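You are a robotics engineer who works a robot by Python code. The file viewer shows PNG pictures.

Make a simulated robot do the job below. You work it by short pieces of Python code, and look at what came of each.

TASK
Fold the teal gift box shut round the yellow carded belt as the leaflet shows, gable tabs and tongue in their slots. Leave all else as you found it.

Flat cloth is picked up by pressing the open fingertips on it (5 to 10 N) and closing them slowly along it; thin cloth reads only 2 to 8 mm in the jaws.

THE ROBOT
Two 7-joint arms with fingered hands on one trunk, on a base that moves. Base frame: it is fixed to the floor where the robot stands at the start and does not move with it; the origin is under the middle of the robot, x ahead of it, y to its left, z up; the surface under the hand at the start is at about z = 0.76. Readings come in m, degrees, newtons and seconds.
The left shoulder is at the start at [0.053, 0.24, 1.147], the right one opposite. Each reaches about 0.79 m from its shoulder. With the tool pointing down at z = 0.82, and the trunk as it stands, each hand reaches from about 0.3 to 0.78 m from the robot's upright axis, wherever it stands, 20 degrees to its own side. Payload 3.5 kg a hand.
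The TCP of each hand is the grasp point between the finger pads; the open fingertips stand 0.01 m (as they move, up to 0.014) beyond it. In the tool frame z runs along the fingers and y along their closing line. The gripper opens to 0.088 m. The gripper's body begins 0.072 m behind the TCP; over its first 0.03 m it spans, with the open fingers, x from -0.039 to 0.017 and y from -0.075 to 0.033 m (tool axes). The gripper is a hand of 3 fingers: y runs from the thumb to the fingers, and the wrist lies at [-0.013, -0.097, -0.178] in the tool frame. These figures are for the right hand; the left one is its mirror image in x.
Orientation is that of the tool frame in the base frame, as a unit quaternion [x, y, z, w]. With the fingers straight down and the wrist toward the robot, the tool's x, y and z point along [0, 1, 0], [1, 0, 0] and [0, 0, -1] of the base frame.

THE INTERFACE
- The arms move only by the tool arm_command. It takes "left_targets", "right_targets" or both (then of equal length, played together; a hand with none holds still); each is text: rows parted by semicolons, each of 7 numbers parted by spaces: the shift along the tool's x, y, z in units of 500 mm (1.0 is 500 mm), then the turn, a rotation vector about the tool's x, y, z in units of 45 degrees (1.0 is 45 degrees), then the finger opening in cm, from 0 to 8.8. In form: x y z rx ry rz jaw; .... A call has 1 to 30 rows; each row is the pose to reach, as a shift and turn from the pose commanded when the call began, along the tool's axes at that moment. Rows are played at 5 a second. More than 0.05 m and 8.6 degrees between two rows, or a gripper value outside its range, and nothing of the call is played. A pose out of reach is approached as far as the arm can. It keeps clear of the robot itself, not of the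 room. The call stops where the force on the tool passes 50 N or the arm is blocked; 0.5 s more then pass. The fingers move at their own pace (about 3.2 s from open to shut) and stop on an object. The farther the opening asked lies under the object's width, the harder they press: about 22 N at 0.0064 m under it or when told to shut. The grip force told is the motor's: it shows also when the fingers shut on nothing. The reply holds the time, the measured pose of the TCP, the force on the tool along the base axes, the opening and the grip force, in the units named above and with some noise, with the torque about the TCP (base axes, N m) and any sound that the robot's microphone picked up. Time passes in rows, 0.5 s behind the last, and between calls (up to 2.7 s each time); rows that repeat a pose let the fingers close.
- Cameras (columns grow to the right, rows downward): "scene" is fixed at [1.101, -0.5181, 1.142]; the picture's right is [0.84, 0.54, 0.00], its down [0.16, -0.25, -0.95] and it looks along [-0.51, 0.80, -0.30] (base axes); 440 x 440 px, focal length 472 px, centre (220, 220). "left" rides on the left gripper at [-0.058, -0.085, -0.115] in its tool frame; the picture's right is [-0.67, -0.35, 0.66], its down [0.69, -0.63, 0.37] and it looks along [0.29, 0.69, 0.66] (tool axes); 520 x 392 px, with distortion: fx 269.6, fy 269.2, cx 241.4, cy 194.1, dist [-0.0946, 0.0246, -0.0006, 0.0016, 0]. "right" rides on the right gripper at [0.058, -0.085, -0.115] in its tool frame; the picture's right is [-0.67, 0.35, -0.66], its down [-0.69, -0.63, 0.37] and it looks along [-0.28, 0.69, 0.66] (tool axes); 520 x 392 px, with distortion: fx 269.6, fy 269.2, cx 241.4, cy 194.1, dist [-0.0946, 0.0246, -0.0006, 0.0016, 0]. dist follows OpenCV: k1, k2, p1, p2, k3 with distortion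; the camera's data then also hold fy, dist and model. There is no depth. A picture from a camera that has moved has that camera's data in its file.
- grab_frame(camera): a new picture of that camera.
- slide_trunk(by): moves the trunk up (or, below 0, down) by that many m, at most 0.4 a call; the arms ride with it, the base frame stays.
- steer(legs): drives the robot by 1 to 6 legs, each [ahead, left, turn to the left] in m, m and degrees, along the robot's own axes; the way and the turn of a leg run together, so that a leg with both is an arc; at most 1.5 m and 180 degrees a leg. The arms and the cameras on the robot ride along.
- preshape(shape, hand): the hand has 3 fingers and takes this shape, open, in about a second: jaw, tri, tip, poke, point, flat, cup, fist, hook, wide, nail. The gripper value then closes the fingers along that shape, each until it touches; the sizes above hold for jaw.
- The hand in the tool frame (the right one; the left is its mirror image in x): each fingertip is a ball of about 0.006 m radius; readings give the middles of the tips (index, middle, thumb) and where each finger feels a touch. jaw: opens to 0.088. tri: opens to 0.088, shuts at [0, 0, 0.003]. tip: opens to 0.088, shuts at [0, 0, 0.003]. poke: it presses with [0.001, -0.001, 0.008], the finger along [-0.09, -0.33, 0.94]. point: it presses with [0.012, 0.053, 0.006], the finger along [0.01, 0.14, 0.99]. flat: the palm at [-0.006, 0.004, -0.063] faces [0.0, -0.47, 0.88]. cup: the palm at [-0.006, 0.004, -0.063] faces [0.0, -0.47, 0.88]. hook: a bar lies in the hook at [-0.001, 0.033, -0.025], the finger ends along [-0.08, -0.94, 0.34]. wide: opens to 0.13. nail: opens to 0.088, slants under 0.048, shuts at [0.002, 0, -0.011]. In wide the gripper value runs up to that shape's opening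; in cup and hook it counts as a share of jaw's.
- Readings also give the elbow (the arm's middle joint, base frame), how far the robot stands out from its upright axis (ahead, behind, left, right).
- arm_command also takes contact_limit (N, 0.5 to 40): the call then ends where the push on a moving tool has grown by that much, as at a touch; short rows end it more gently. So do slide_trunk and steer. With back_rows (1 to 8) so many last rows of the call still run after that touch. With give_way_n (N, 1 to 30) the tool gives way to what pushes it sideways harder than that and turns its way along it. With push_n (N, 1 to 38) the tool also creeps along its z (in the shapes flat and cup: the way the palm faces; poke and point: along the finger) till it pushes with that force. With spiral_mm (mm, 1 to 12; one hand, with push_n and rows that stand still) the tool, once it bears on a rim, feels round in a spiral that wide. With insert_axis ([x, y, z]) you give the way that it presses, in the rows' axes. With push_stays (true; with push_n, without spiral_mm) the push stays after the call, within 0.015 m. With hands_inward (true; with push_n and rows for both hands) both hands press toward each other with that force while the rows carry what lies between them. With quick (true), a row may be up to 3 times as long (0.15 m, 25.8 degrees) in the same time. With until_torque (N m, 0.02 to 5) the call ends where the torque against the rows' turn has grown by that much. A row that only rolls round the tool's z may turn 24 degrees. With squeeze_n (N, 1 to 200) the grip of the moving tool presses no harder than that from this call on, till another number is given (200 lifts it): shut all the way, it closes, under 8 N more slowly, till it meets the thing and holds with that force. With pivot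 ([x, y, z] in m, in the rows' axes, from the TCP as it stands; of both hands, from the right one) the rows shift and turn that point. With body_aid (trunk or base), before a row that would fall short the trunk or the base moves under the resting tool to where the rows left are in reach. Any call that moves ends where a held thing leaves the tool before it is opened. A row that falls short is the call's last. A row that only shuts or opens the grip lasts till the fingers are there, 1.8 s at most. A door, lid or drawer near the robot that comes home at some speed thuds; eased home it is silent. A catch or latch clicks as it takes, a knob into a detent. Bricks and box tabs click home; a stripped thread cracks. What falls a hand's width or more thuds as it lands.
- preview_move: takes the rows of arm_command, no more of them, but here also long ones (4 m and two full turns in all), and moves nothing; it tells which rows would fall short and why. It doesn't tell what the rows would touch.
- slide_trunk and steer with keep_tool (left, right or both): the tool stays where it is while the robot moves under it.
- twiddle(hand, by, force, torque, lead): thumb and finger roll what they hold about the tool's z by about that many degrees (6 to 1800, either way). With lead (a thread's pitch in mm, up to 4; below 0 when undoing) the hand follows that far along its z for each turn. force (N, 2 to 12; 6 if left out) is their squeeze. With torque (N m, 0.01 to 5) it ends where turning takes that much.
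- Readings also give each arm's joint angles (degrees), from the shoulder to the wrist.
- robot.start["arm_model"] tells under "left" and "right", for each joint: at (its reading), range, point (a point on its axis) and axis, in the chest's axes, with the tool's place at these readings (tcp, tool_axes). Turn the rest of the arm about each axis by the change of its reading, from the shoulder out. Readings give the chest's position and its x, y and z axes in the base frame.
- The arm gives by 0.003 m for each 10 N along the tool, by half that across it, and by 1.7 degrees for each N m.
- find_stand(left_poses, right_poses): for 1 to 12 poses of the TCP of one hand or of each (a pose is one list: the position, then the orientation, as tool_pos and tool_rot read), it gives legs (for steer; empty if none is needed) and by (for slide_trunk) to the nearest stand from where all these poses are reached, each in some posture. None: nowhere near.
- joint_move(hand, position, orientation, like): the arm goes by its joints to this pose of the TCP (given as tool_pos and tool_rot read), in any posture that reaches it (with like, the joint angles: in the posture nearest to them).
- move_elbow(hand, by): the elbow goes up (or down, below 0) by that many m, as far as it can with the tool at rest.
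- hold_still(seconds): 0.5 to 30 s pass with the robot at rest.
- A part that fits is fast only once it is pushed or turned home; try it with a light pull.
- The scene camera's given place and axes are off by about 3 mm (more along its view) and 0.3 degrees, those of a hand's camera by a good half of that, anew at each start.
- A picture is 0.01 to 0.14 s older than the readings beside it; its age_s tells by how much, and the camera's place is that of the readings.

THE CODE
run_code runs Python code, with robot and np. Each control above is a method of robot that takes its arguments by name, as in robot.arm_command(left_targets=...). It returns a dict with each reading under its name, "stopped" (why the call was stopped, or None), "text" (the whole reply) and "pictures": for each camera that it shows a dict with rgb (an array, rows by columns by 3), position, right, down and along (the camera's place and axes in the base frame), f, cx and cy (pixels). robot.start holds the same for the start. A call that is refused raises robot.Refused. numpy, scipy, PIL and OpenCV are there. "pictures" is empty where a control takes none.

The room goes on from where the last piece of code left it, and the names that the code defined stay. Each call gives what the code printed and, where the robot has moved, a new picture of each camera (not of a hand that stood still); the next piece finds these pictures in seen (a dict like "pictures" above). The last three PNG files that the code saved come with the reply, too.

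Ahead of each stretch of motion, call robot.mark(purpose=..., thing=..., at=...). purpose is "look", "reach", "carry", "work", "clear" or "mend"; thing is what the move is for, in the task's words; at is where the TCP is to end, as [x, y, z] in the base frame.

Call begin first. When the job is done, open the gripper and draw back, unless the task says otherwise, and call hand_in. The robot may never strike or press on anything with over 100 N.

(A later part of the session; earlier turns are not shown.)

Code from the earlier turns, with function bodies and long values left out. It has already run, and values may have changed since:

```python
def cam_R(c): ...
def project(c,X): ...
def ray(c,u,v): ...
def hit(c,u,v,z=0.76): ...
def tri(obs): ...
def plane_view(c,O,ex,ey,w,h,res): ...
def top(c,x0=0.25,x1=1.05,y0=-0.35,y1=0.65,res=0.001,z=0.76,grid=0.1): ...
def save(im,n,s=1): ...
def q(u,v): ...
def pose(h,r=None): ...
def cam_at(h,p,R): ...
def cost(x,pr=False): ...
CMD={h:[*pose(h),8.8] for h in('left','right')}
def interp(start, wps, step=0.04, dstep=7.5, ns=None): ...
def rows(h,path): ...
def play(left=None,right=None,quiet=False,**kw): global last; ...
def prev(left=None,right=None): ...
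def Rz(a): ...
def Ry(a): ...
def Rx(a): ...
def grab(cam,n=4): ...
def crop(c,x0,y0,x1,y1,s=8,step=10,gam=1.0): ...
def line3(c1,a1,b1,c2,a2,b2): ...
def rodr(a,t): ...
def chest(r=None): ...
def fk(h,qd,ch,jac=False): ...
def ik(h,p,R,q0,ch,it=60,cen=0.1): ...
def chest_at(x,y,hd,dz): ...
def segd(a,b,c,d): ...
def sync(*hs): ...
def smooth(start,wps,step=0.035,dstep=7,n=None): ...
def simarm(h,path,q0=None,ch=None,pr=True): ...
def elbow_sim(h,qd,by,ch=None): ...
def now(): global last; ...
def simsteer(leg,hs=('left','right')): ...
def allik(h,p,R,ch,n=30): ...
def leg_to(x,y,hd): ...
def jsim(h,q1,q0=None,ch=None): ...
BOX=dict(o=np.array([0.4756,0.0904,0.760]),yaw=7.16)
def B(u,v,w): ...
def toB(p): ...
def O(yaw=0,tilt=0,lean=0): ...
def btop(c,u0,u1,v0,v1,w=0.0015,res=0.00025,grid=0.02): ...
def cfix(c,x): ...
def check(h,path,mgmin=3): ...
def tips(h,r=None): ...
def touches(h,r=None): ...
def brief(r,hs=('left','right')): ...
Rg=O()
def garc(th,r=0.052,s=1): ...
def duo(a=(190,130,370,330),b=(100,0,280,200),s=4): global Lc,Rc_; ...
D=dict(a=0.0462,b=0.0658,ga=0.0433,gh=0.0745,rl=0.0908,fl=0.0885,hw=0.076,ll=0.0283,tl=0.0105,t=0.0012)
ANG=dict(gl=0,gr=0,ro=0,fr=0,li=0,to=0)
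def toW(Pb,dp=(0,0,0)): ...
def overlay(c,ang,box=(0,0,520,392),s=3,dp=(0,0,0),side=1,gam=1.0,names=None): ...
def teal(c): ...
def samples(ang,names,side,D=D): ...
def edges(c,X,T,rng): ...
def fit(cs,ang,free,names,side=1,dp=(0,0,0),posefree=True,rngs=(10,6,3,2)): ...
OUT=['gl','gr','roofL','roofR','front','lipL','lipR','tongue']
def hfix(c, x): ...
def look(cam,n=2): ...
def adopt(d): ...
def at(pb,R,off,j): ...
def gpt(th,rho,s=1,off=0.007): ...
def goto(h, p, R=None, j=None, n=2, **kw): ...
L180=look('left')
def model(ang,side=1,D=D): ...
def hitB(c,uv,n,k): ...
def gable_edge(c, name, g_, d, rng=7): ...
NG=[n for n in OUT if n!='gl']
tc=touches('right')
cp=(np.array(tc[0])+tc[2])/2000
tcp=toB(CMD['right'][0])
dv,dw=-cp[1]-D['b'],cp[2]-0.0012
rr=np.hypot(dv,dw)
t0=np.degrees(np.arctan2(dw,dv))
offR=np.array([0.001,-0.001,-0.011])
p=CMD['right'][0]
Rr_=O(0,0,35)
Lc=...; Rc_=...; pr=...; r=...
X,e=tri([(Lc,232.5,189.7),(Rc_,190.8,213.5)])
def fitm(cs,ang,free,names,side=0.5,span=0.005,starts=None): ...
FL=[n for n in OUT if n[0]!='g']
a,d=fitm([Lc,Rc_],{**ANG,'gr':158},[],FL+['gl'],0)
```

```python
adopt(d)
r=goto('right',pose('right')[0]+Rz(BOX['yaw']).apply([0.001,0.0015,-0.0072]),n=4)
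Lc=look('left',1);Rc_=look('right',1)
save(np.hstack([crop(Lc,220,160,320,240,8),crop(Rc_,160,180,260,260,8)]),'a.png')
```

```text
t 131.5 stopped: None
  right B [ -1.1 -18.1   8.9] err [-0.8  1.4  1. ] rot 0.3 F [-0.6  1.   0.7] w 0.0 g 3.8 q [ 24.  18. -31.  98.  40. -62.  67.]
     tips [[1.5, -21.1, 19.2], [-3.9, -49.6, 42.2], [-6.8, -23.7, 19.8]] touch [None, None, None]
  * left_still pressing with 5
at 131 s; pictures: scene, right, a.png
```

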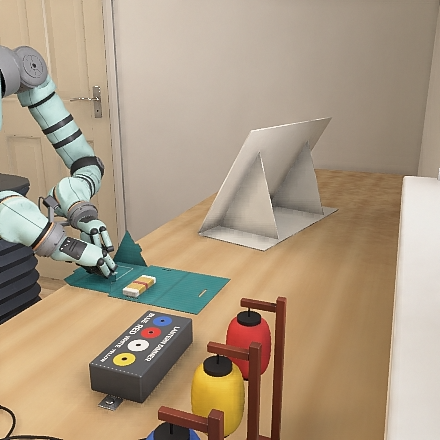

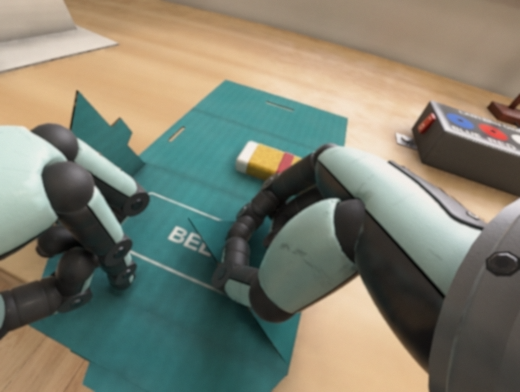

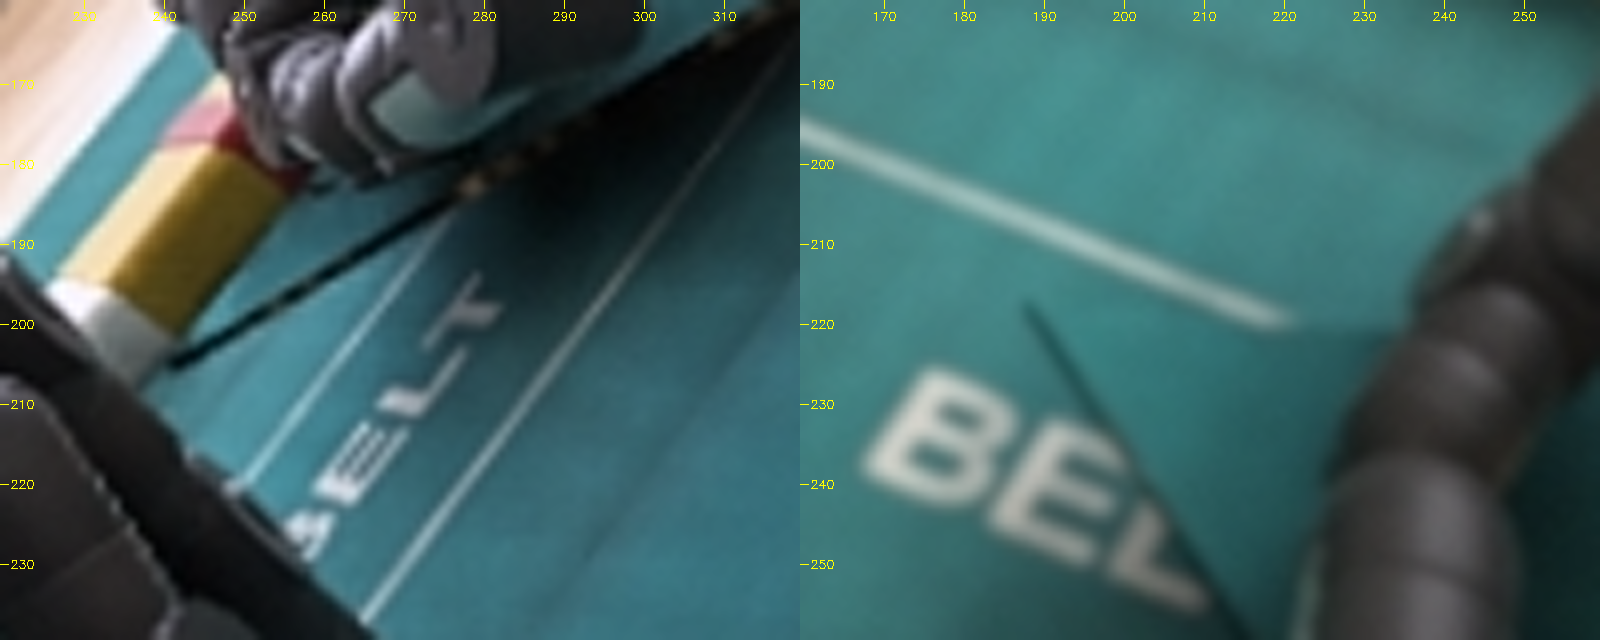

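```python
def apex_angle(l,r_):
    X,e=tri([(Lc,*l),(Rc_,*r_)]);th=180-np.degrees(np.arcsin((toB(X)[2]-0.0018)/0.075));print(toB(X),e,th);return th
th=apex_angle((240.5,205),(187.3,217.3))
dz=(169.3-th)*0.0008
r=goto('right',pose('right')[0]+[0,0,-dz],n=3)
Lc=look('left',1);Rc_=look('right',1)
save(np.hstack([crop(Lc,220,160,320,240,8),crop(Rc_,160,180,260,260,8)]),'a.png')
```

```text
[-0.0007  0.0088  0.0197] [array([-0.9,  0.3]), array([0.8, 0.9])] 166.20781668648482
t 132.7 stopped: None
  right B [ -0.3 -18.2   6.7] err [ 0.8 -0.   0.3] rot 0.3 F [0.1 0.1 0.3] w 0.0 g 2.7 q [ 24.  18. -31.  98.  40. -62.  66.]
     tips [[3.0, -21.1, 17.7], [-4.2, -49.4, 40.0], [-6.9, -23.6, 18.1]] touch [None, None, None]
  * left_still pressing with 5
at 133 s; pictures: scene, a.png
```

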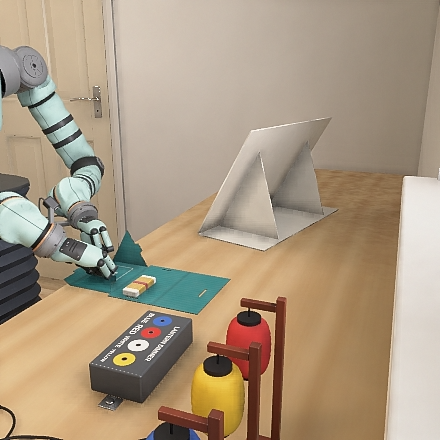

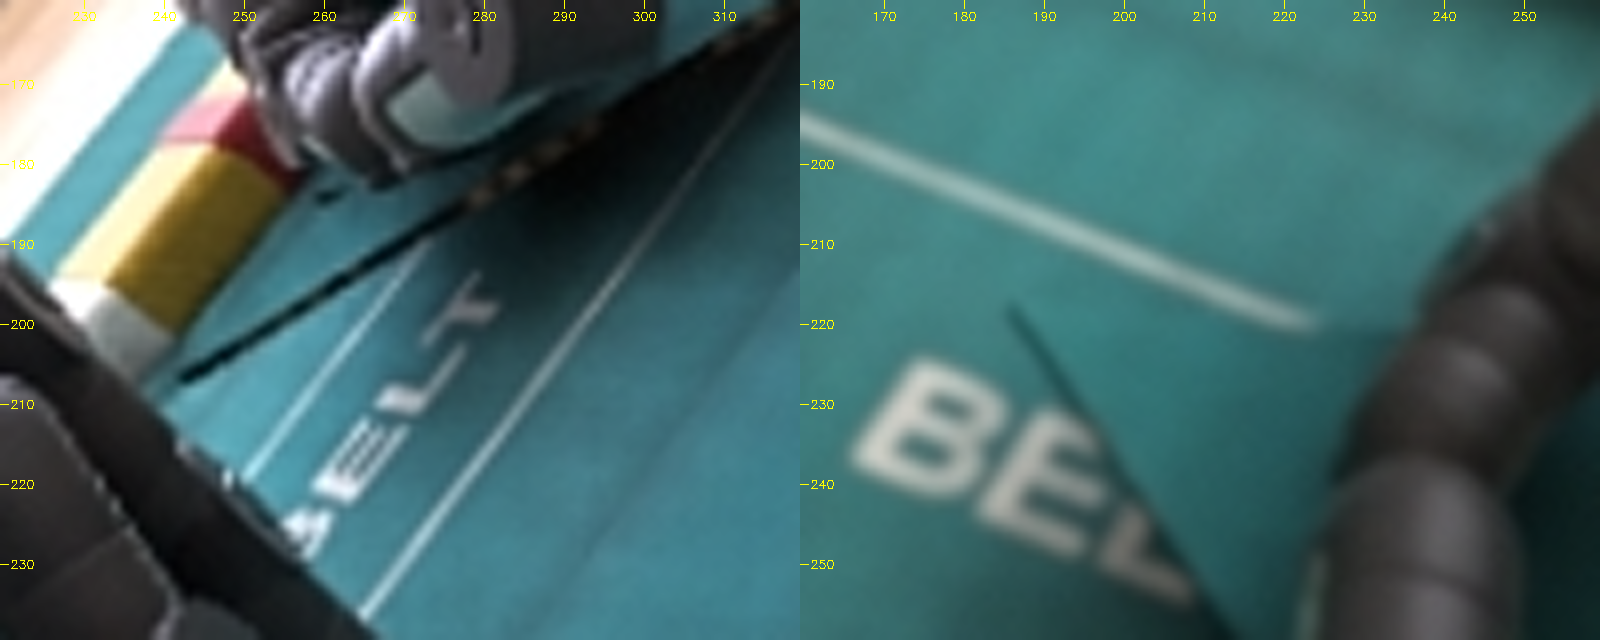

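```python
th=apex_angle((242,207),(185.3,217.5))
r=goto('right',pose('right')[0]+[0,0,-0.0019],n=3)
Lc=look('left',1);Rc_=look('right',1);Ld,Rd=Lc,Rc_
save(np.hstack([crop(Lc,220,160,320,240,8),crop(Rc_,160,180,260,260,8)]),'b.png')
robot.mark(purpose='clear',thing='right gable of the teal gift box',at=list(B(0,-0.083,0.036)))
Rr_=CMD['right'][1]
r=play(right=[at(gpt(t,rho,-1,o_),Rr_,offR,0) for t,rho,o_ in[(158,.045,.0095),(138,.046,.0085),(116,.047,.008),(96,.048,.007),(84,.049,.007),(74,.05,.007)]])
Lc=look('left',1);Rc_=look('right',2)
a,d=fitm([Rc_],{**ANG,'gr':90},[],FL,0.5,0.003)
o=gable_edge(Rc_,'gr',89,d,10)
save(overlay(Rc_,{**ANG,'gr':90},(40,80,320,350),4,dp=d,side=0),'a.png')
```

```text
[0.0002 0.0087 0.0172] [array([-0.1,  0. ]), array([0.1, 0.1])] 168.14862409234797
t 133.8 stopped: None
  right B [ -1.1 -19.    4.5] err [-0.9 -0.9 -0.3] rot 0.3 F [-0.4 -0.4  0.8] w 0.0 g 3.2 q [ 24.  18. -31.  98.  40. -61.  66.]
     tips [[2.1, -22.4, 14.8], [-5.1, -50.3, 37.8], [-7.8, -24.4, 15.9]] touch [None, None, None]
  * left_still pressing with 5
t 135.5 stopped: None
  right B [ -1.1 -82.8  36. ] err [-2.1 -2.4 -0.7] rot 0.2 F [-1.   0.2  0. ] w 0.0 g 3.0 q [ 23.  27. -26. 105.  51. -65.  64.]
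     tips [[0.6, -85.2, 47.5], [-5.1, -114.0, 69.3], [-7.4, -87.7, 46.8]] touch [None, None, None]
  * left_still pressing with 5
fit dp(mm,deg) [0.88 0.46 0.19] {} n [139] med 0.25
gr base v 65.27 mm, at tab 63.06 mm, angle 93.16
at 135 s; pictures: scene, right, b.png, a.png
```

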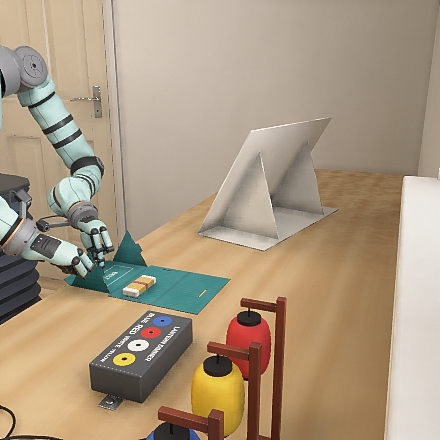

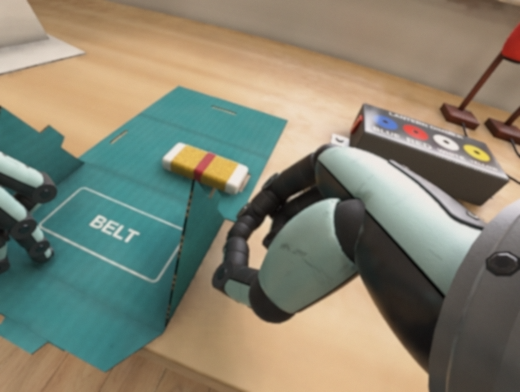

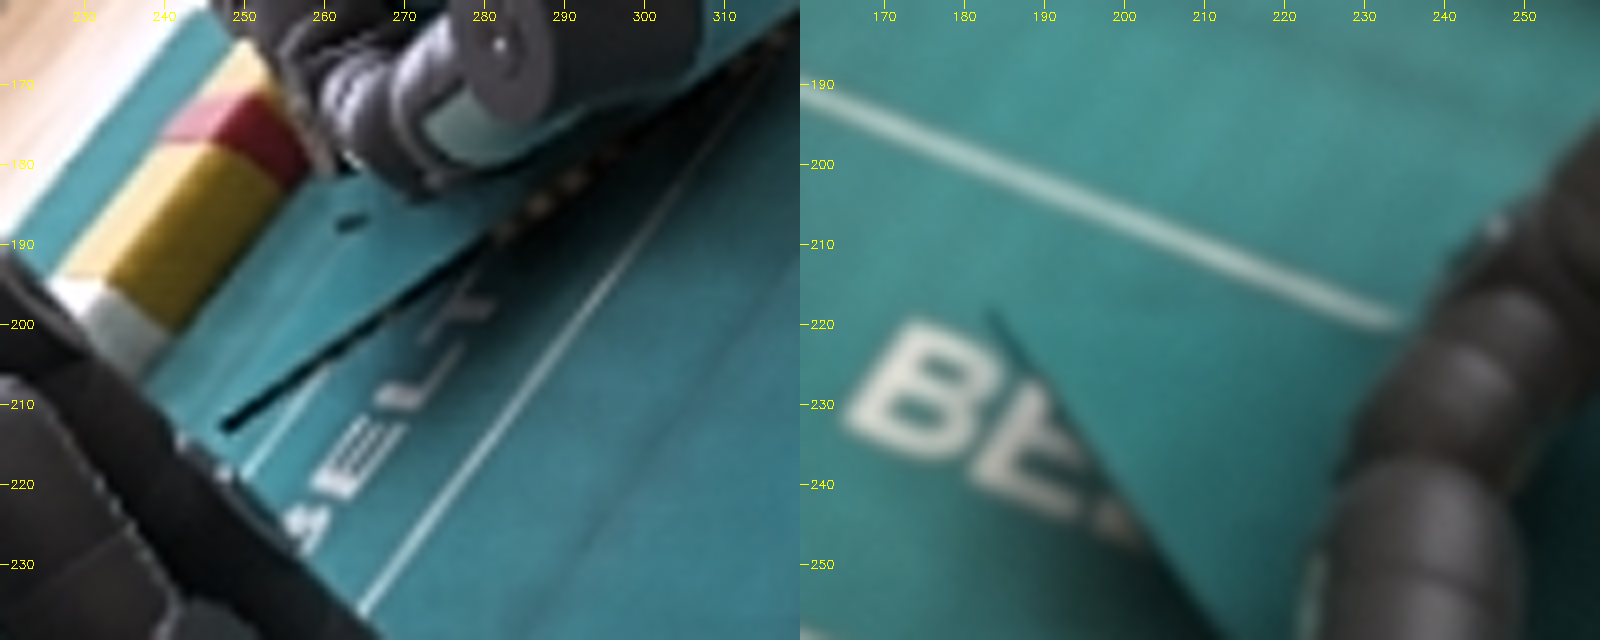

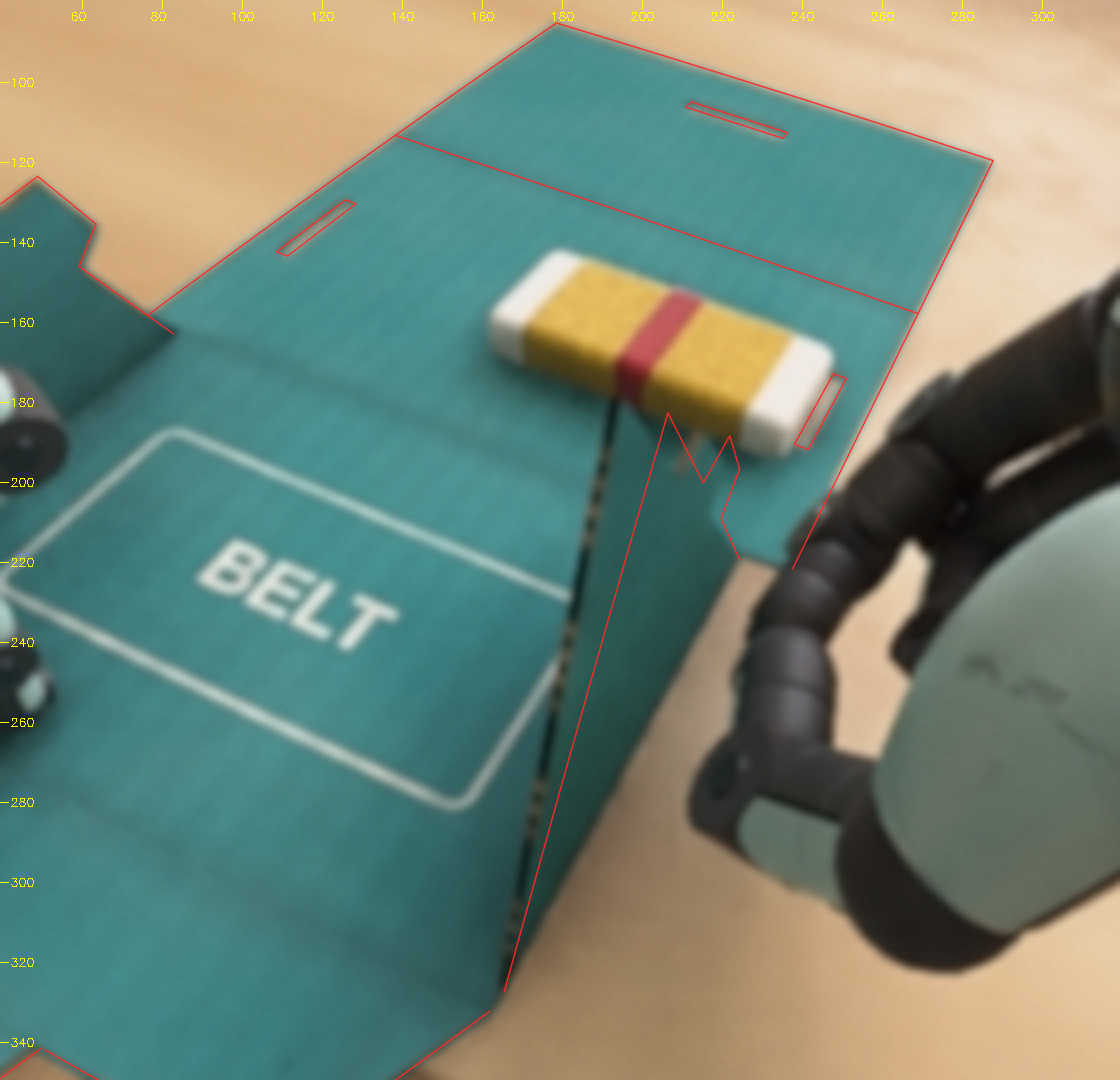

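```python
X,e=tri([(Ld,247.5,213.3),(Rd,182.8,218.3)]);print(180-np.degrees(np.arcsin((toB(X)[2]-0.0018)/0.075)))
def meas_r(g_=94):
    global Rc_,d
    Rc_=look('right',1);a,d=fitm([Rc_],{**ANG,'gr':g_},[],FL,0.5,0.003);o=gable_edge(Rc_,'gr',g_,d,9)
meas_r()
last=robot.hold_still(seconds=5);brief(last)
meas_r()
save(overlay(Rc_,{**ANG,'gr':94},(40,80,320,350),4,dp=d,side=0),'a.png')
```

```text
172.14830403175486
fit dp(mm,deg) [0.85 0.47 0.19] {} n [139] med 0.25
gr base v 65.86 mm, at tab 62.70 mm, angle 94.52
t 140.5 stopped: None
  left B [-34.   24.4   9.6] err [ 0.2 -0.2  2.1] rot 0.3 F [-0.4 -0.6  5. ] w 0.0 g 0.1 q [ 21.  27. -52. 109. -11. -52.  71.]
     tips [[-40.5, 25.0, 6.8], [-50.3, 41.9, 41.5], [-53.3, 29.3, 37.4]] touch [[-38.6, 19.8, 1.1], None, None]
  right B [ -0.1 -82.3  35.7] err [-1.1 -1.9 -1. ] rot 0.2 F [-0.  -0.   0.1] w 0.0 g 3.2 q [ 23.  27. -26. 105.  51. -65.  64.]
     tips [[2.8, -86.6, 45.7], [-4.1, -113.5, 69.0], [-7.0, -88.4, 46.6]] touch [None, None, None]
  * left_still pressing with 5
fit dp(mm,deg) [0.57 1.74 0.07] {} n [141] med 0.25
gr base v 65.94 mm, at tab 62.93 mm, angle 94.29
at 140 s; pictures: scene, a.png
```

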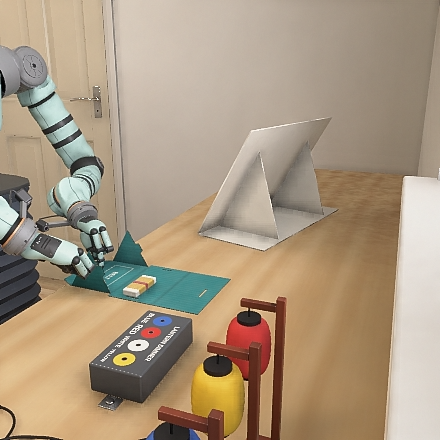

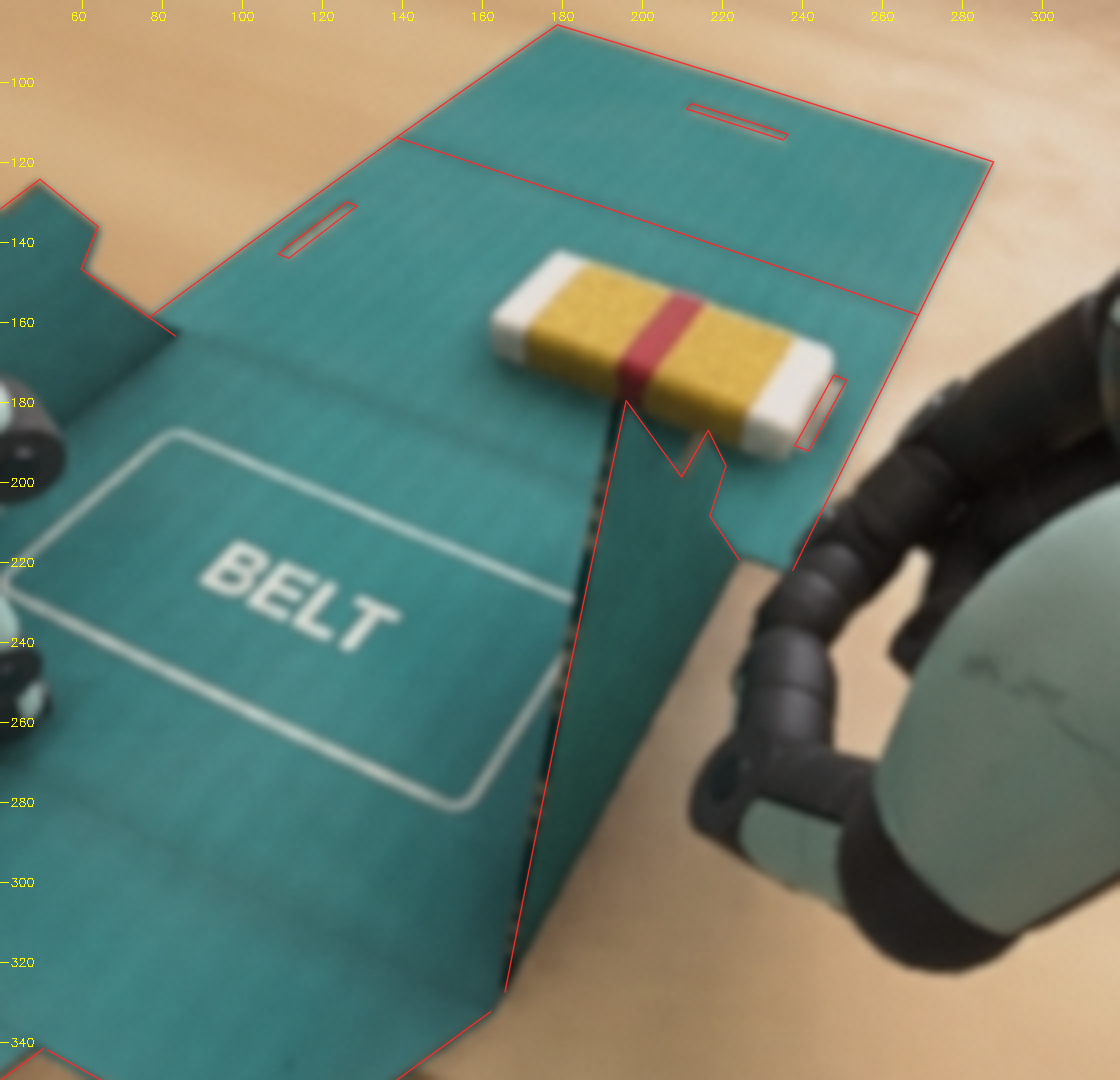

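```python
adopt(d);ANG['gr']=94.4
Rn=O(0,0,15)
robot.mark(purpose='mend',thing='right gable of the teal gift box',at=list(B(0,-0.085,0.05)))
pr=smooth(CMD['right'],[at((0,-0.08,0.087),O(0,0,25),offR,0),at((0,-0.05,0.089),Rn,offR,0),at((0,-0.047,0.064),Rn,offR,0)],0.014,5)
def back(ts,R=None): return [at(gpt(t,0.063,-1,-0.0065),R or Rn,offR,0) for t in ts]
pr+=back([92,82,72,66,66,80,92,100])
if check('right',pr) and 'every row' in prev(right=pr)['text']: r=play(right=pr)
meas_r(92)
save(overlay(Rc_,{**ANG,'gr':90},(40,80,320,350),4,dp=d,side=0),'a.png')
```

```text
sim right: err 0.0000 margin 34 leaf 0.339 q [ 34.  21. -36. 105.  41. -91.  80.] elbow [ 0.232 -0.254  0.9  ] min wrist z 0.961
every row is in reach
right fingertips at the last pose, as now bent (base frame): [[0.476, 0.047, 0.821], [0.473, 0.027, 0.851], [0.466, 0.044, 0.822]]
t 144.0 stopped: None
  right B [ -1.3 -47.2  52.1] err [-2.3 -0.9  1.8] rot 0.3 F [ 0.4 -0.3 -1. ] w 0.0 g 2.9 q [ 33.  21. -35. 107.  41. -91.  80.]
     tips [[2.0, -46.1, 63.6], [-5.3, -65.4, 94.0], [-8.2, -49.3, 64.4]] touch [None, None, None]
  * left_still pressing with 5
fit dp(mm,deg) [ 0.49  0.77 -0.07] {} n [122] med 0.24
gr base v 63.06 mm, at tab 63.14 mm, angle 89.89
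at 144 s; pictures: scene, right, a.png
```

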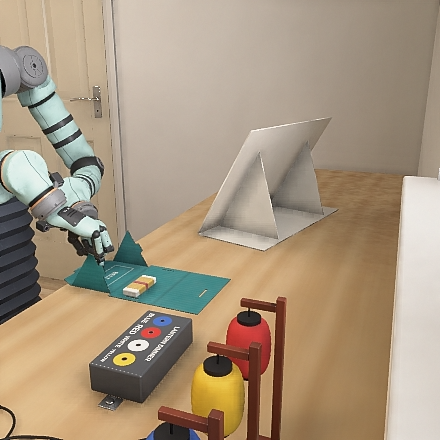

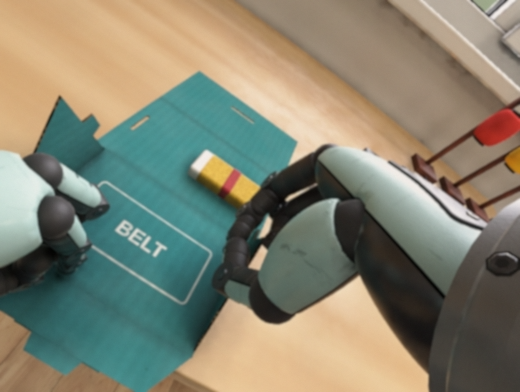

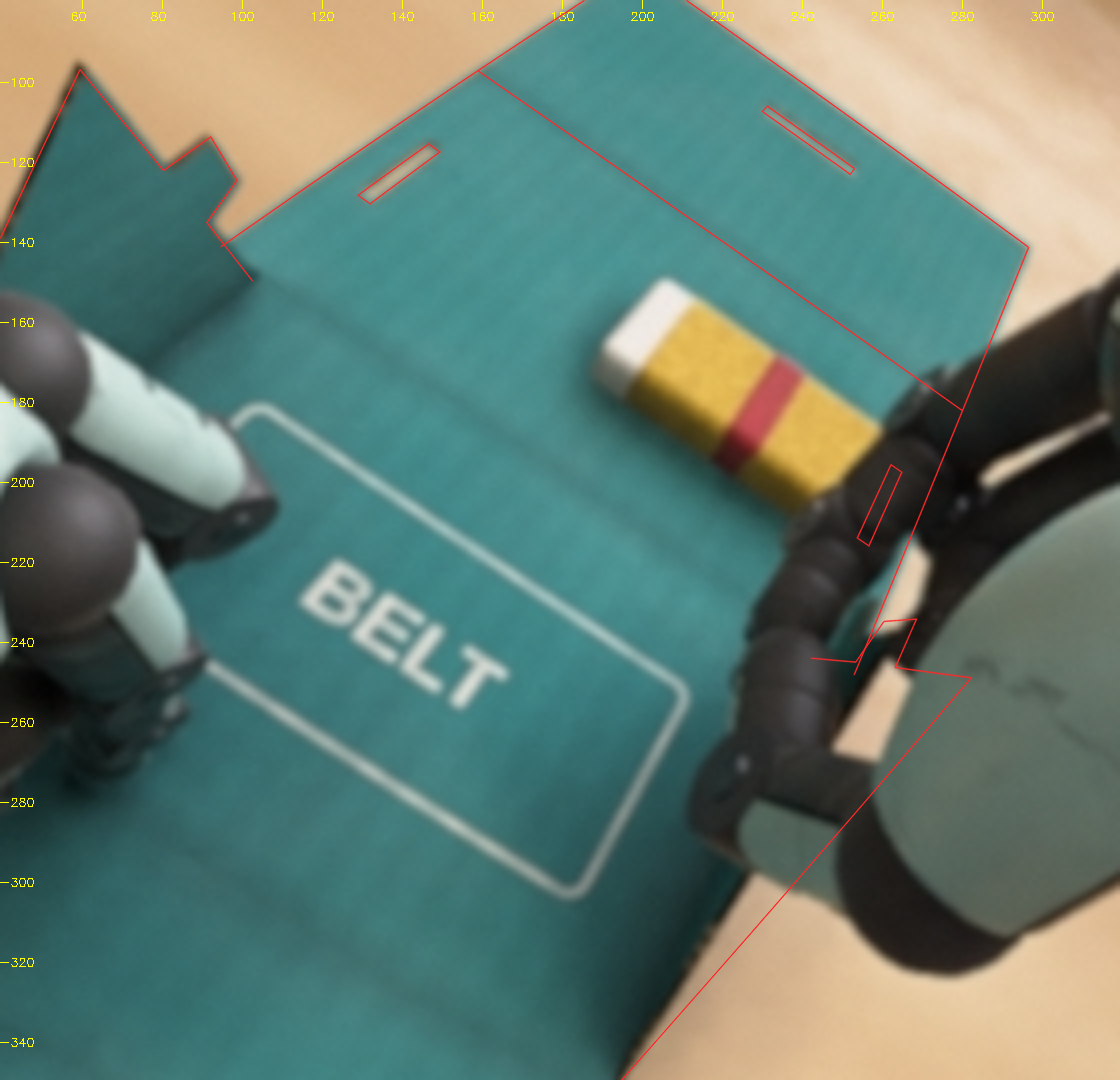

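```python
Lc=look('left',1);Sc2=look('scene',2)
save(overlay(Lc,{**ANG,'gr':94},(120,0,420,240),4,dp=d,side=0),'a.png')
save(overlay(Sc2,{**ANG,'gr':94},(55,215,165,315),9,dp=d,side=0,names=['gr']),'b.png')
save(overlay(Rc_,{**ANG,'gr':103},(170,180,300,360),6,dp=d,side=0,gam=0.6,names=['gr']),'c.png')
```

```text
at 144 s; pictures: a.png, b.png, c.png
```

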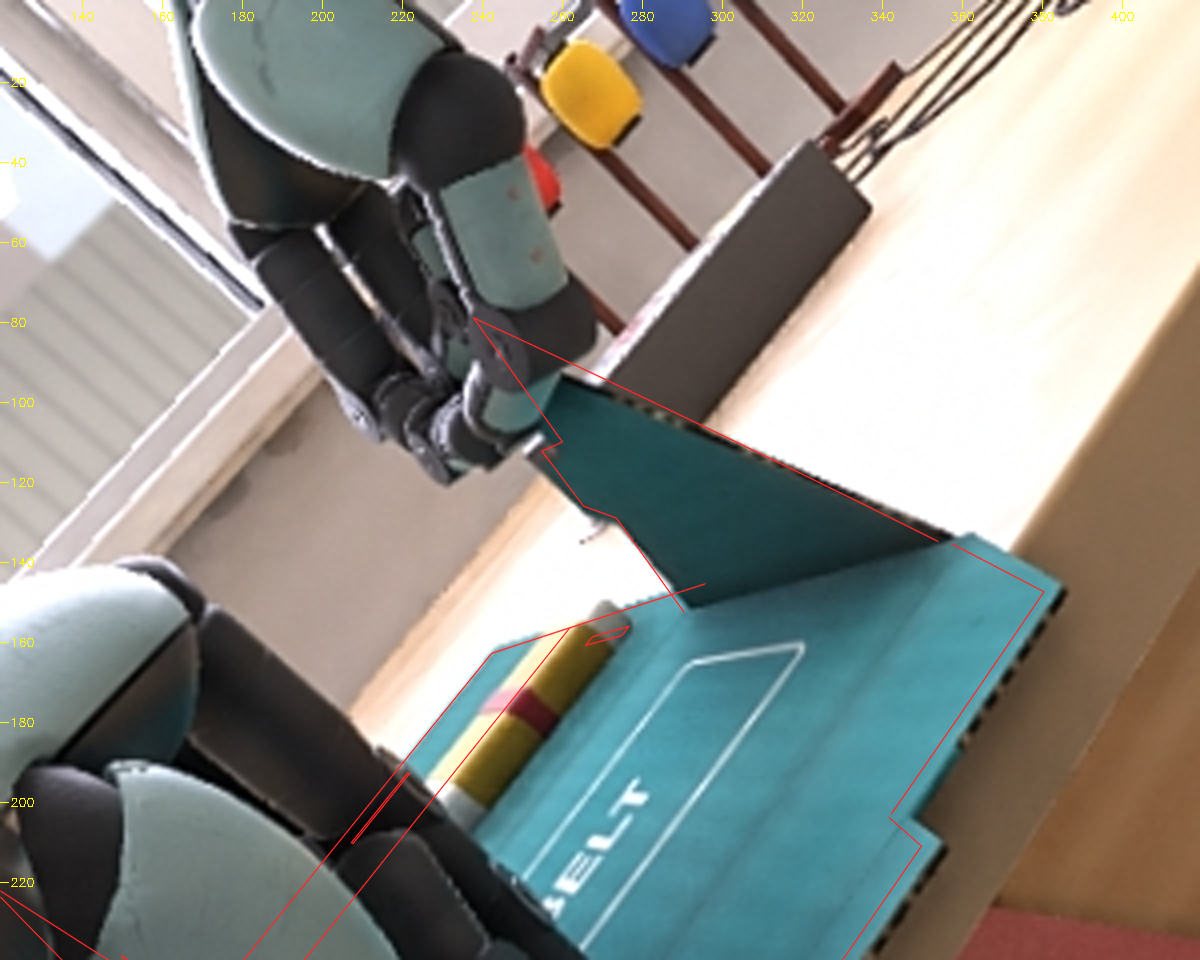

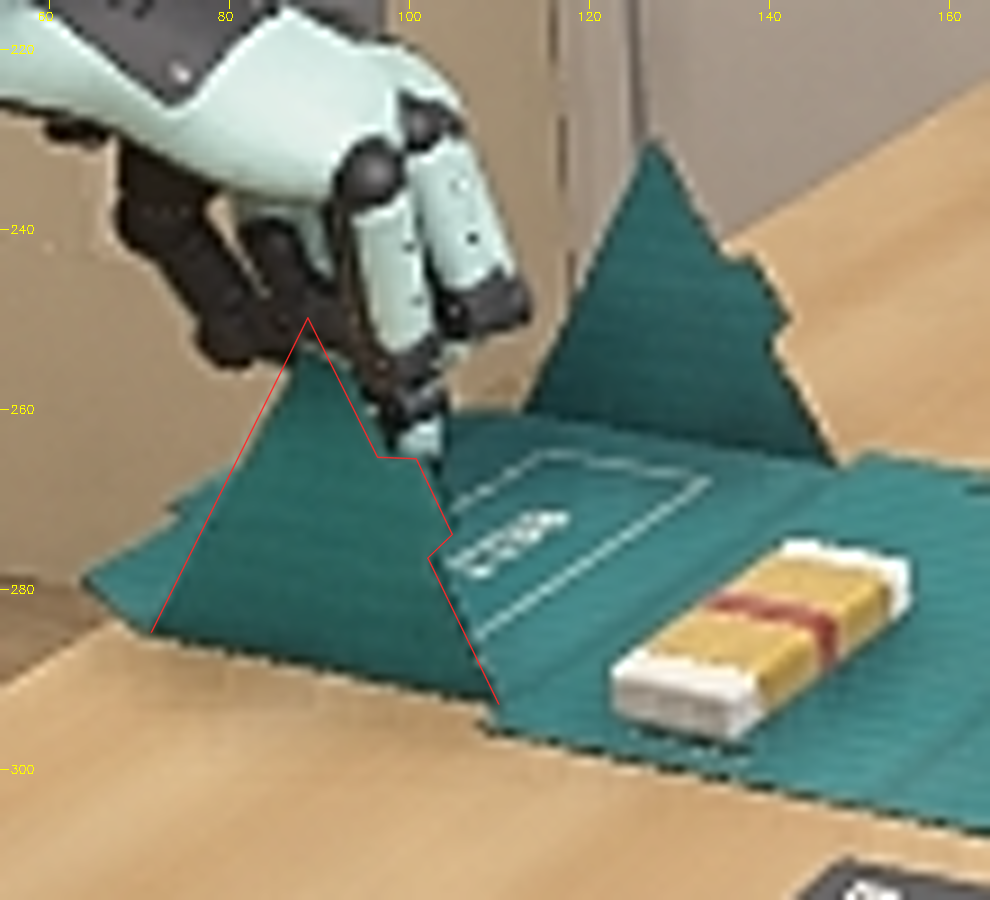

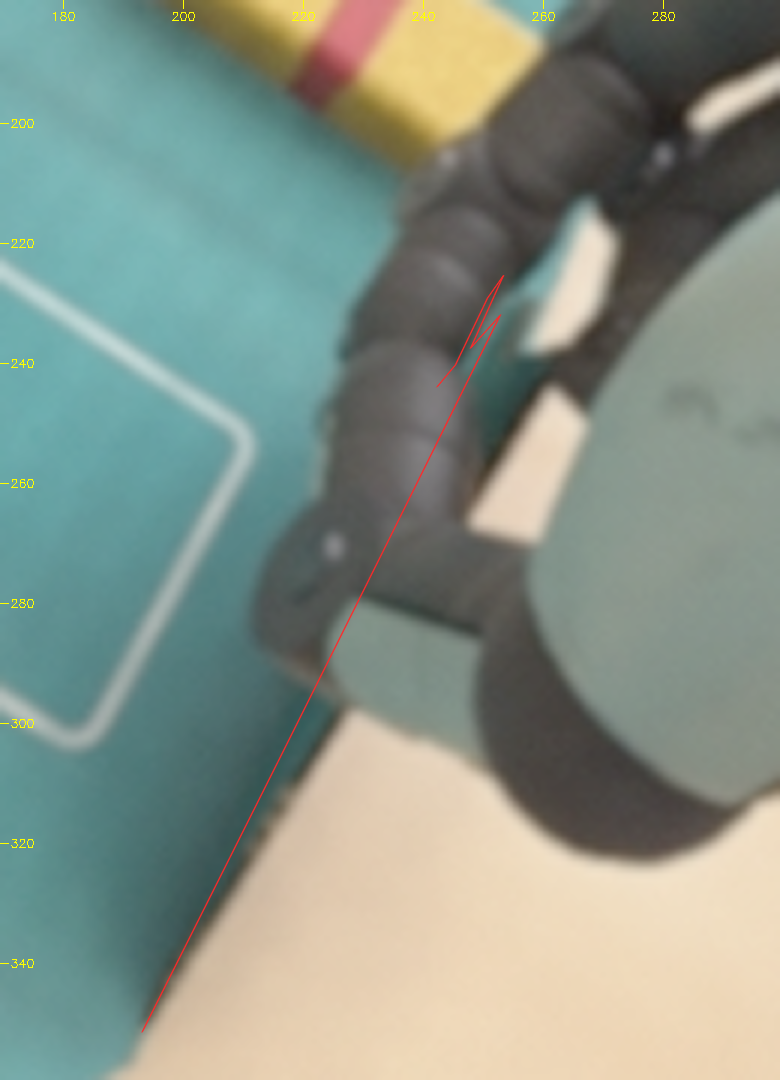

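```python
r=play(right=interp(CMD['right'],[at((0,-0.047,0.079),Rn,offR,0)],0.008))
def meas_sil(c,name,g_,side=-1):
    global d
    a,d=fitm([c],ANG,[],FL,0.5,0.003);a,_=fit([c],{**ANG,name:g_},[name],[name],side,dp=d,posefree=False,rngs=(8,4,2));return a
Rc_=look('right',1);a=meas_sil(Rc_,'gr',93)
save(overlay(Rc_,a,(170,180,300,380),5,dp=d,side=-1,gam=0.7),'c.png')
```

```text
t 145.3 stopped: None
  right B [ -0.7 -45.1  69.1] err [-1.7  0.   1. ] rot 0.3 F [-0.7 -0.7 -0.2] w 0.0 g 3.1 q [ 34.  20. -34. 108.  44. -95.  82.]
     tips [[2.6, -44.0, 80.6], [-4.7, -63.3, 111.0], [-7.6, -47.2, 81.4]] touch [None, None, None]
  * left_still pressing with 5
fit dp(mm,deg) [ 0.36 -0.71 -0.06] {} n [117] med 0.2
fit dp(mm,deg) [ 0.36 -0.71 -0.06] {'gr': 95.7} n [11] med 0.37
at 145 s; pictures: scene, right, c.png
```

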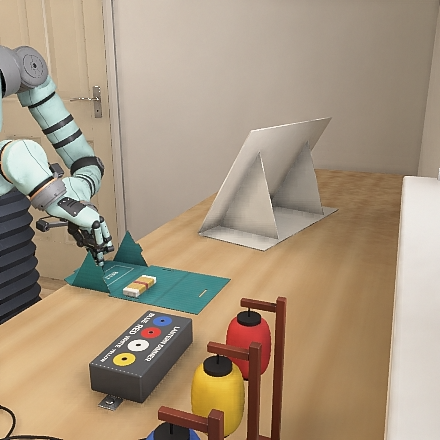

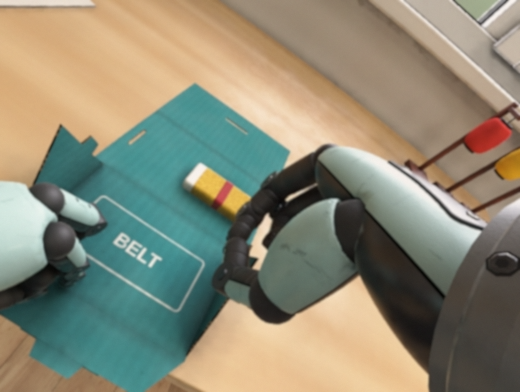

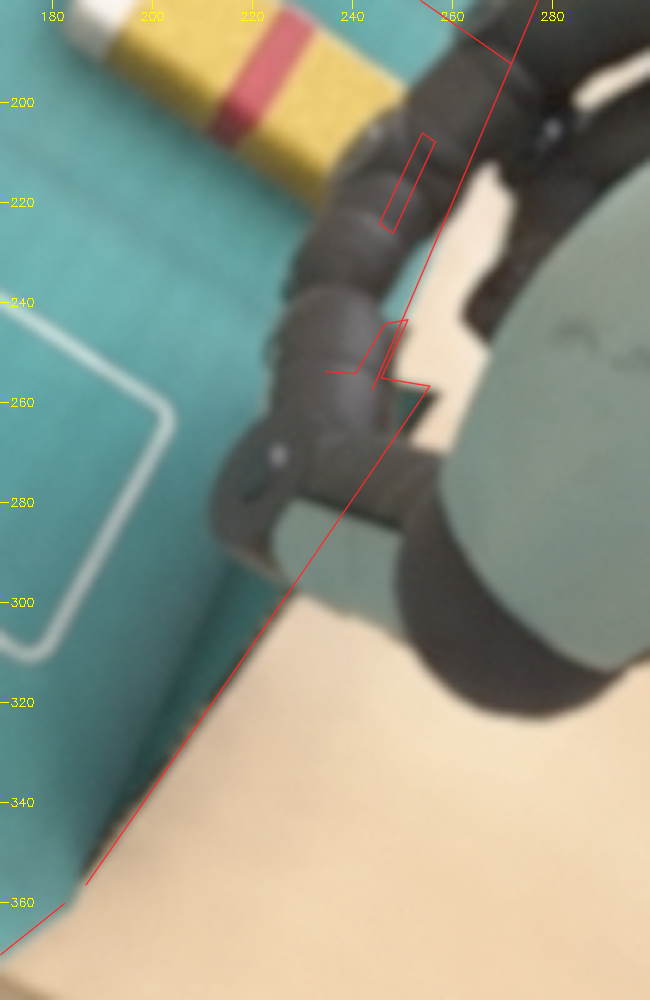

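```python
adopt(d)
def backbend(to):
    global Lx,Rx_,Rc_
    ts=np.linspace(92,to,int((92-to)/9)+2)
    pr=[at((0,-0.049,0.069),Rn,offR,0)]+[at(gpt(t,0.063,-1,-0.0065-0.002*np.clip((60-t)/40,0,1)),O(0,0,15*np.clip((t-20)/60,0,1)),offR,0) for t in ts]
    r=play(right=pr)
    Lx=look('left',1);Rx_=look('right',1)
    a,d1=fitm([Lx,Rx_],{**ANG,'gr':to},['gr'],NG,0.5,0.002)
    return pr
def unbend(pr):
    global Rc_
    r=play(right=pr[::-1][2::2]+[at((0,-0.047,0.079),Rn,offR,0)])
    Rc_=look('right',1);a=meas_sil(Rc_,'gr',92)
    save(overlay(Rc_,a,(170,180,300,380),5,dp=d,side=-1,gam=0.7),'c.png')
pr=backbend(56);unbend(pr)
```

```text
t 147.2 stopped: None
  right B [ -1.3 -95.5  45.4] err [-2.3 -1.3  0.1] rot 0.2 F [ 0.8  0.3 -1.1] w 0.0 g 2.7 q [ 32.  26. -34. 108.  43. -94.  77.]
     tips [[2.0, -93.2, 56.7], [-5.4, -109.2, 89.0], [-8.2, -96.3, 57.8]] touch [None, None, None]
  * left_still pressing with 5
fit dp(mm,deg) [-0.16  0.14  0.04] {'gr': 55.1} n [30, 160] med 0.25
t 148.5 stopped: None
  right B [  1.6 -47.9  68.9] err [ 0.6 -2.7  0.8] rot 0.4 F [ 0.2 -0.2 -0.7] w 0.0 g 2.4 q [ 34.  21. -34. 108.  44. -95.  81.]
     tips [[4.9, -46.8, 80.4], [-2.2, -66.1, 110.8], [-5.3, -50.0, 81.2]] touch [None, None, None]
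  * left_still pressing with 5
fit dp(mm,deg) [-0.34 -0.53 -0.13] {} n [117] med 0.24
fit dp(mm,deg) [-0.34 -0.53 -0.13] {'gr': 88.1} n [4] med 0.04
at 148 s; pictures: scene, c.png
```

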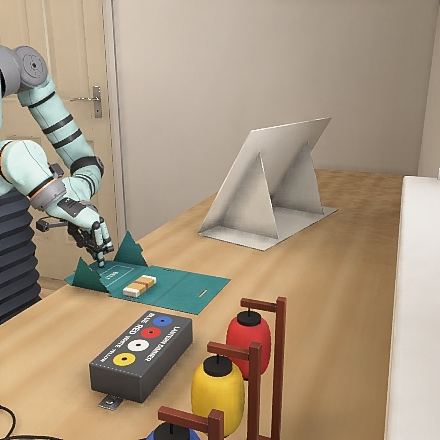

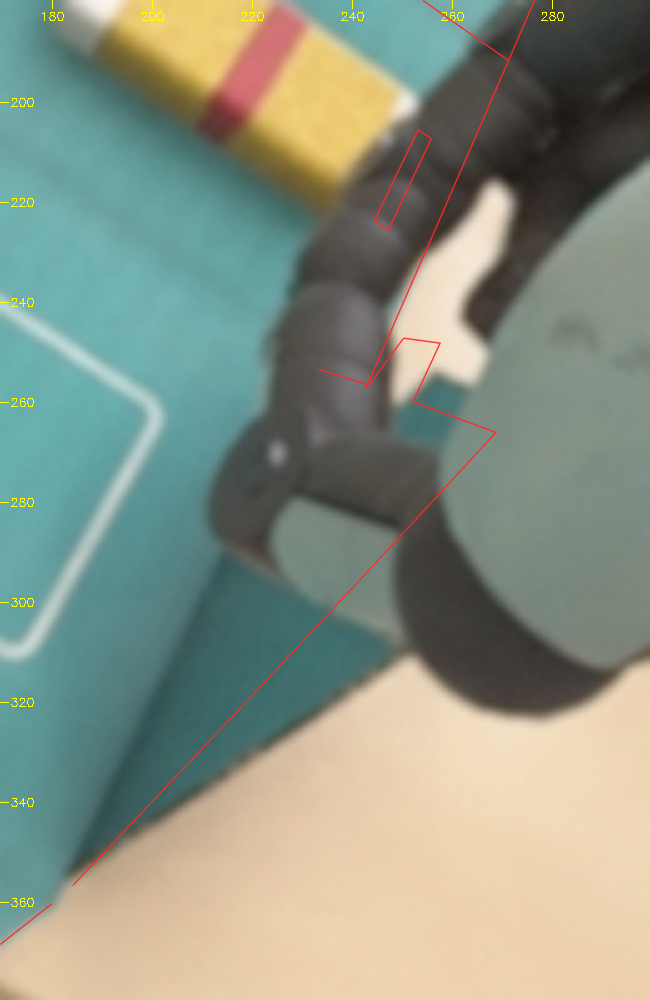

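```python
a=meas_sil(Rc_,'gr',78,0)
Lc=look('left',1);Sc2=look('scene',2)
fit([Lc,Rc_,Sc2],a,['gr'],NG,0,dp=d)
save(np.hstack([overlay(Rc_,a,(150,180,300,380),4,dp=d,side=0,gam=0.7),overlay(Rx_,{**ANG,'gr':55.1},(100,150,300,350),4,dp=d,side=0,gam=0.7)]),'c.png')
```

```text
fit dp(mm,deg) [-0.34 -0.53 -0.13] {} n [117] med 0.24
fit dp(mm,deg) [-0.34 -0.53 -0.13] {'gr': 75.2} n [18] med 0.27
fit dp(mm,deg) [-1.58  0.22 -0.34] {'gr': 75.0} n [59, 125, 156] med 0.32
at 148 s; pictures: c.png
```

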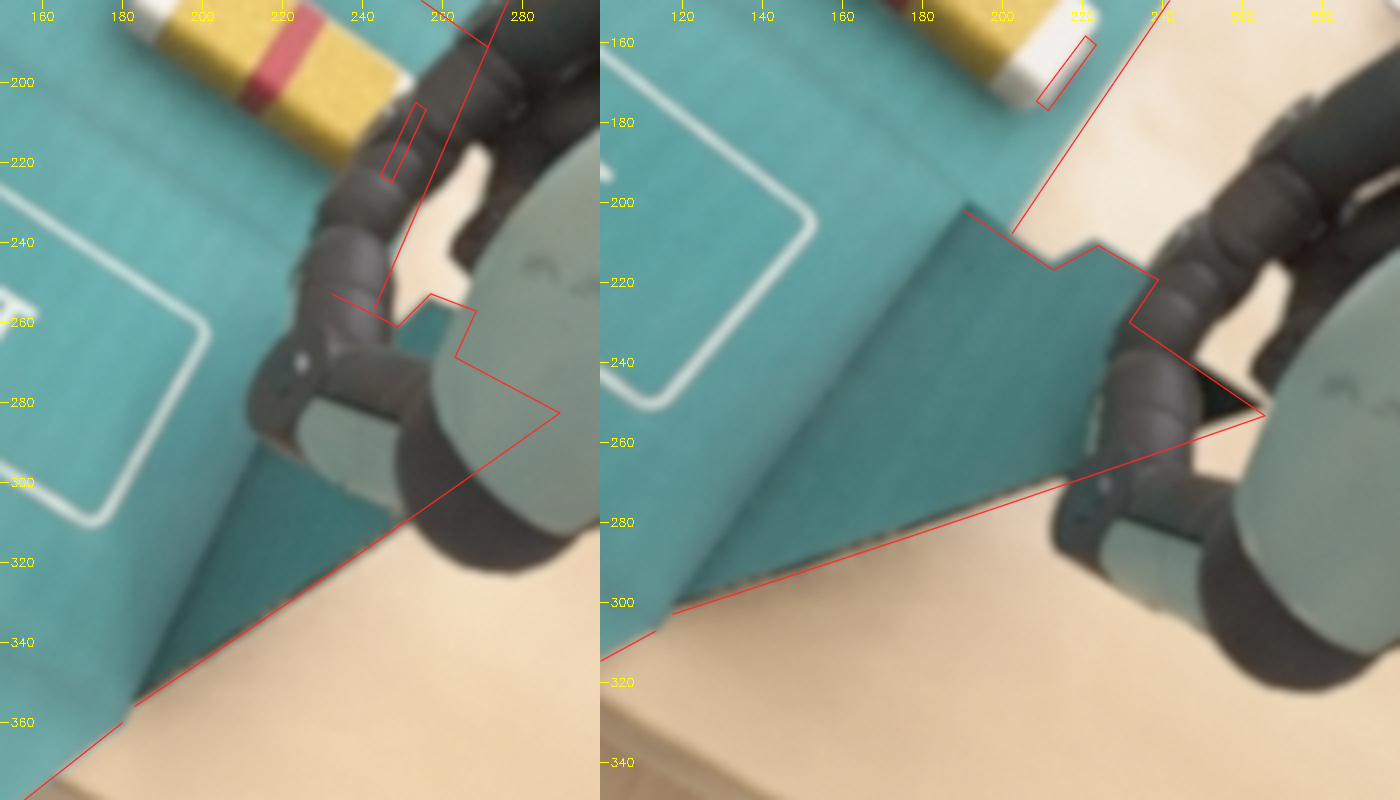

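```python
adopt(d);ANG['gr']=75.1;Rr_=O(0,0,35)
pr=smooth(CMD['right'],[at((0,-0.075,0.092),O(0,0,22),offR,0),at((0,-0.1,0.084),O(0,0,30),offR,0),at((0,-0.096,0.056),Rr_,offR,0)],0.014,5)
pr+=[at(gpt(t,0.056,-1),Rr_,offR,0) for t in(78,88,96,101)]
if check('right',pr): r=play(right=pr)
meas_r(102)
save(overlay(Rc_,{**ANG,'gr':102},(100,150,300,350),4,dp=d,side=0),'a.png')
```

```text
sim right: err 0.0000 margin 33 leaf 0.352 q [ 25.  24. -27. 104.  48. -67.  68.] elbow [ 0.194 -0.284  0.888] min wrist z 0.942
t 151.1 stopped: None
  right B [ -0.7 -57.2  45.7] err [-1.7 -0.9 -1.2] rot 0.2 F [ 0.6 -0.2 -0.2] w 0.0 g 3.3 q [ 24.  24. -27. 105.  48. -68.  68.]
     tips [[1.8, -60.2, 56.7], [-4.8, -88.5, 78.9], [-7.6, -63.3, 56.5]] touch [None, None, None]
  * left_still pressing with 5
fit dp(mm,deg) [ 1.3   1.44 -0.01] {} n [124] med 0.26
gr base v 65.03 mm, at tab 57.64 mm, angle 100.46
at 151 s; pictures: scene, right, a.png
```

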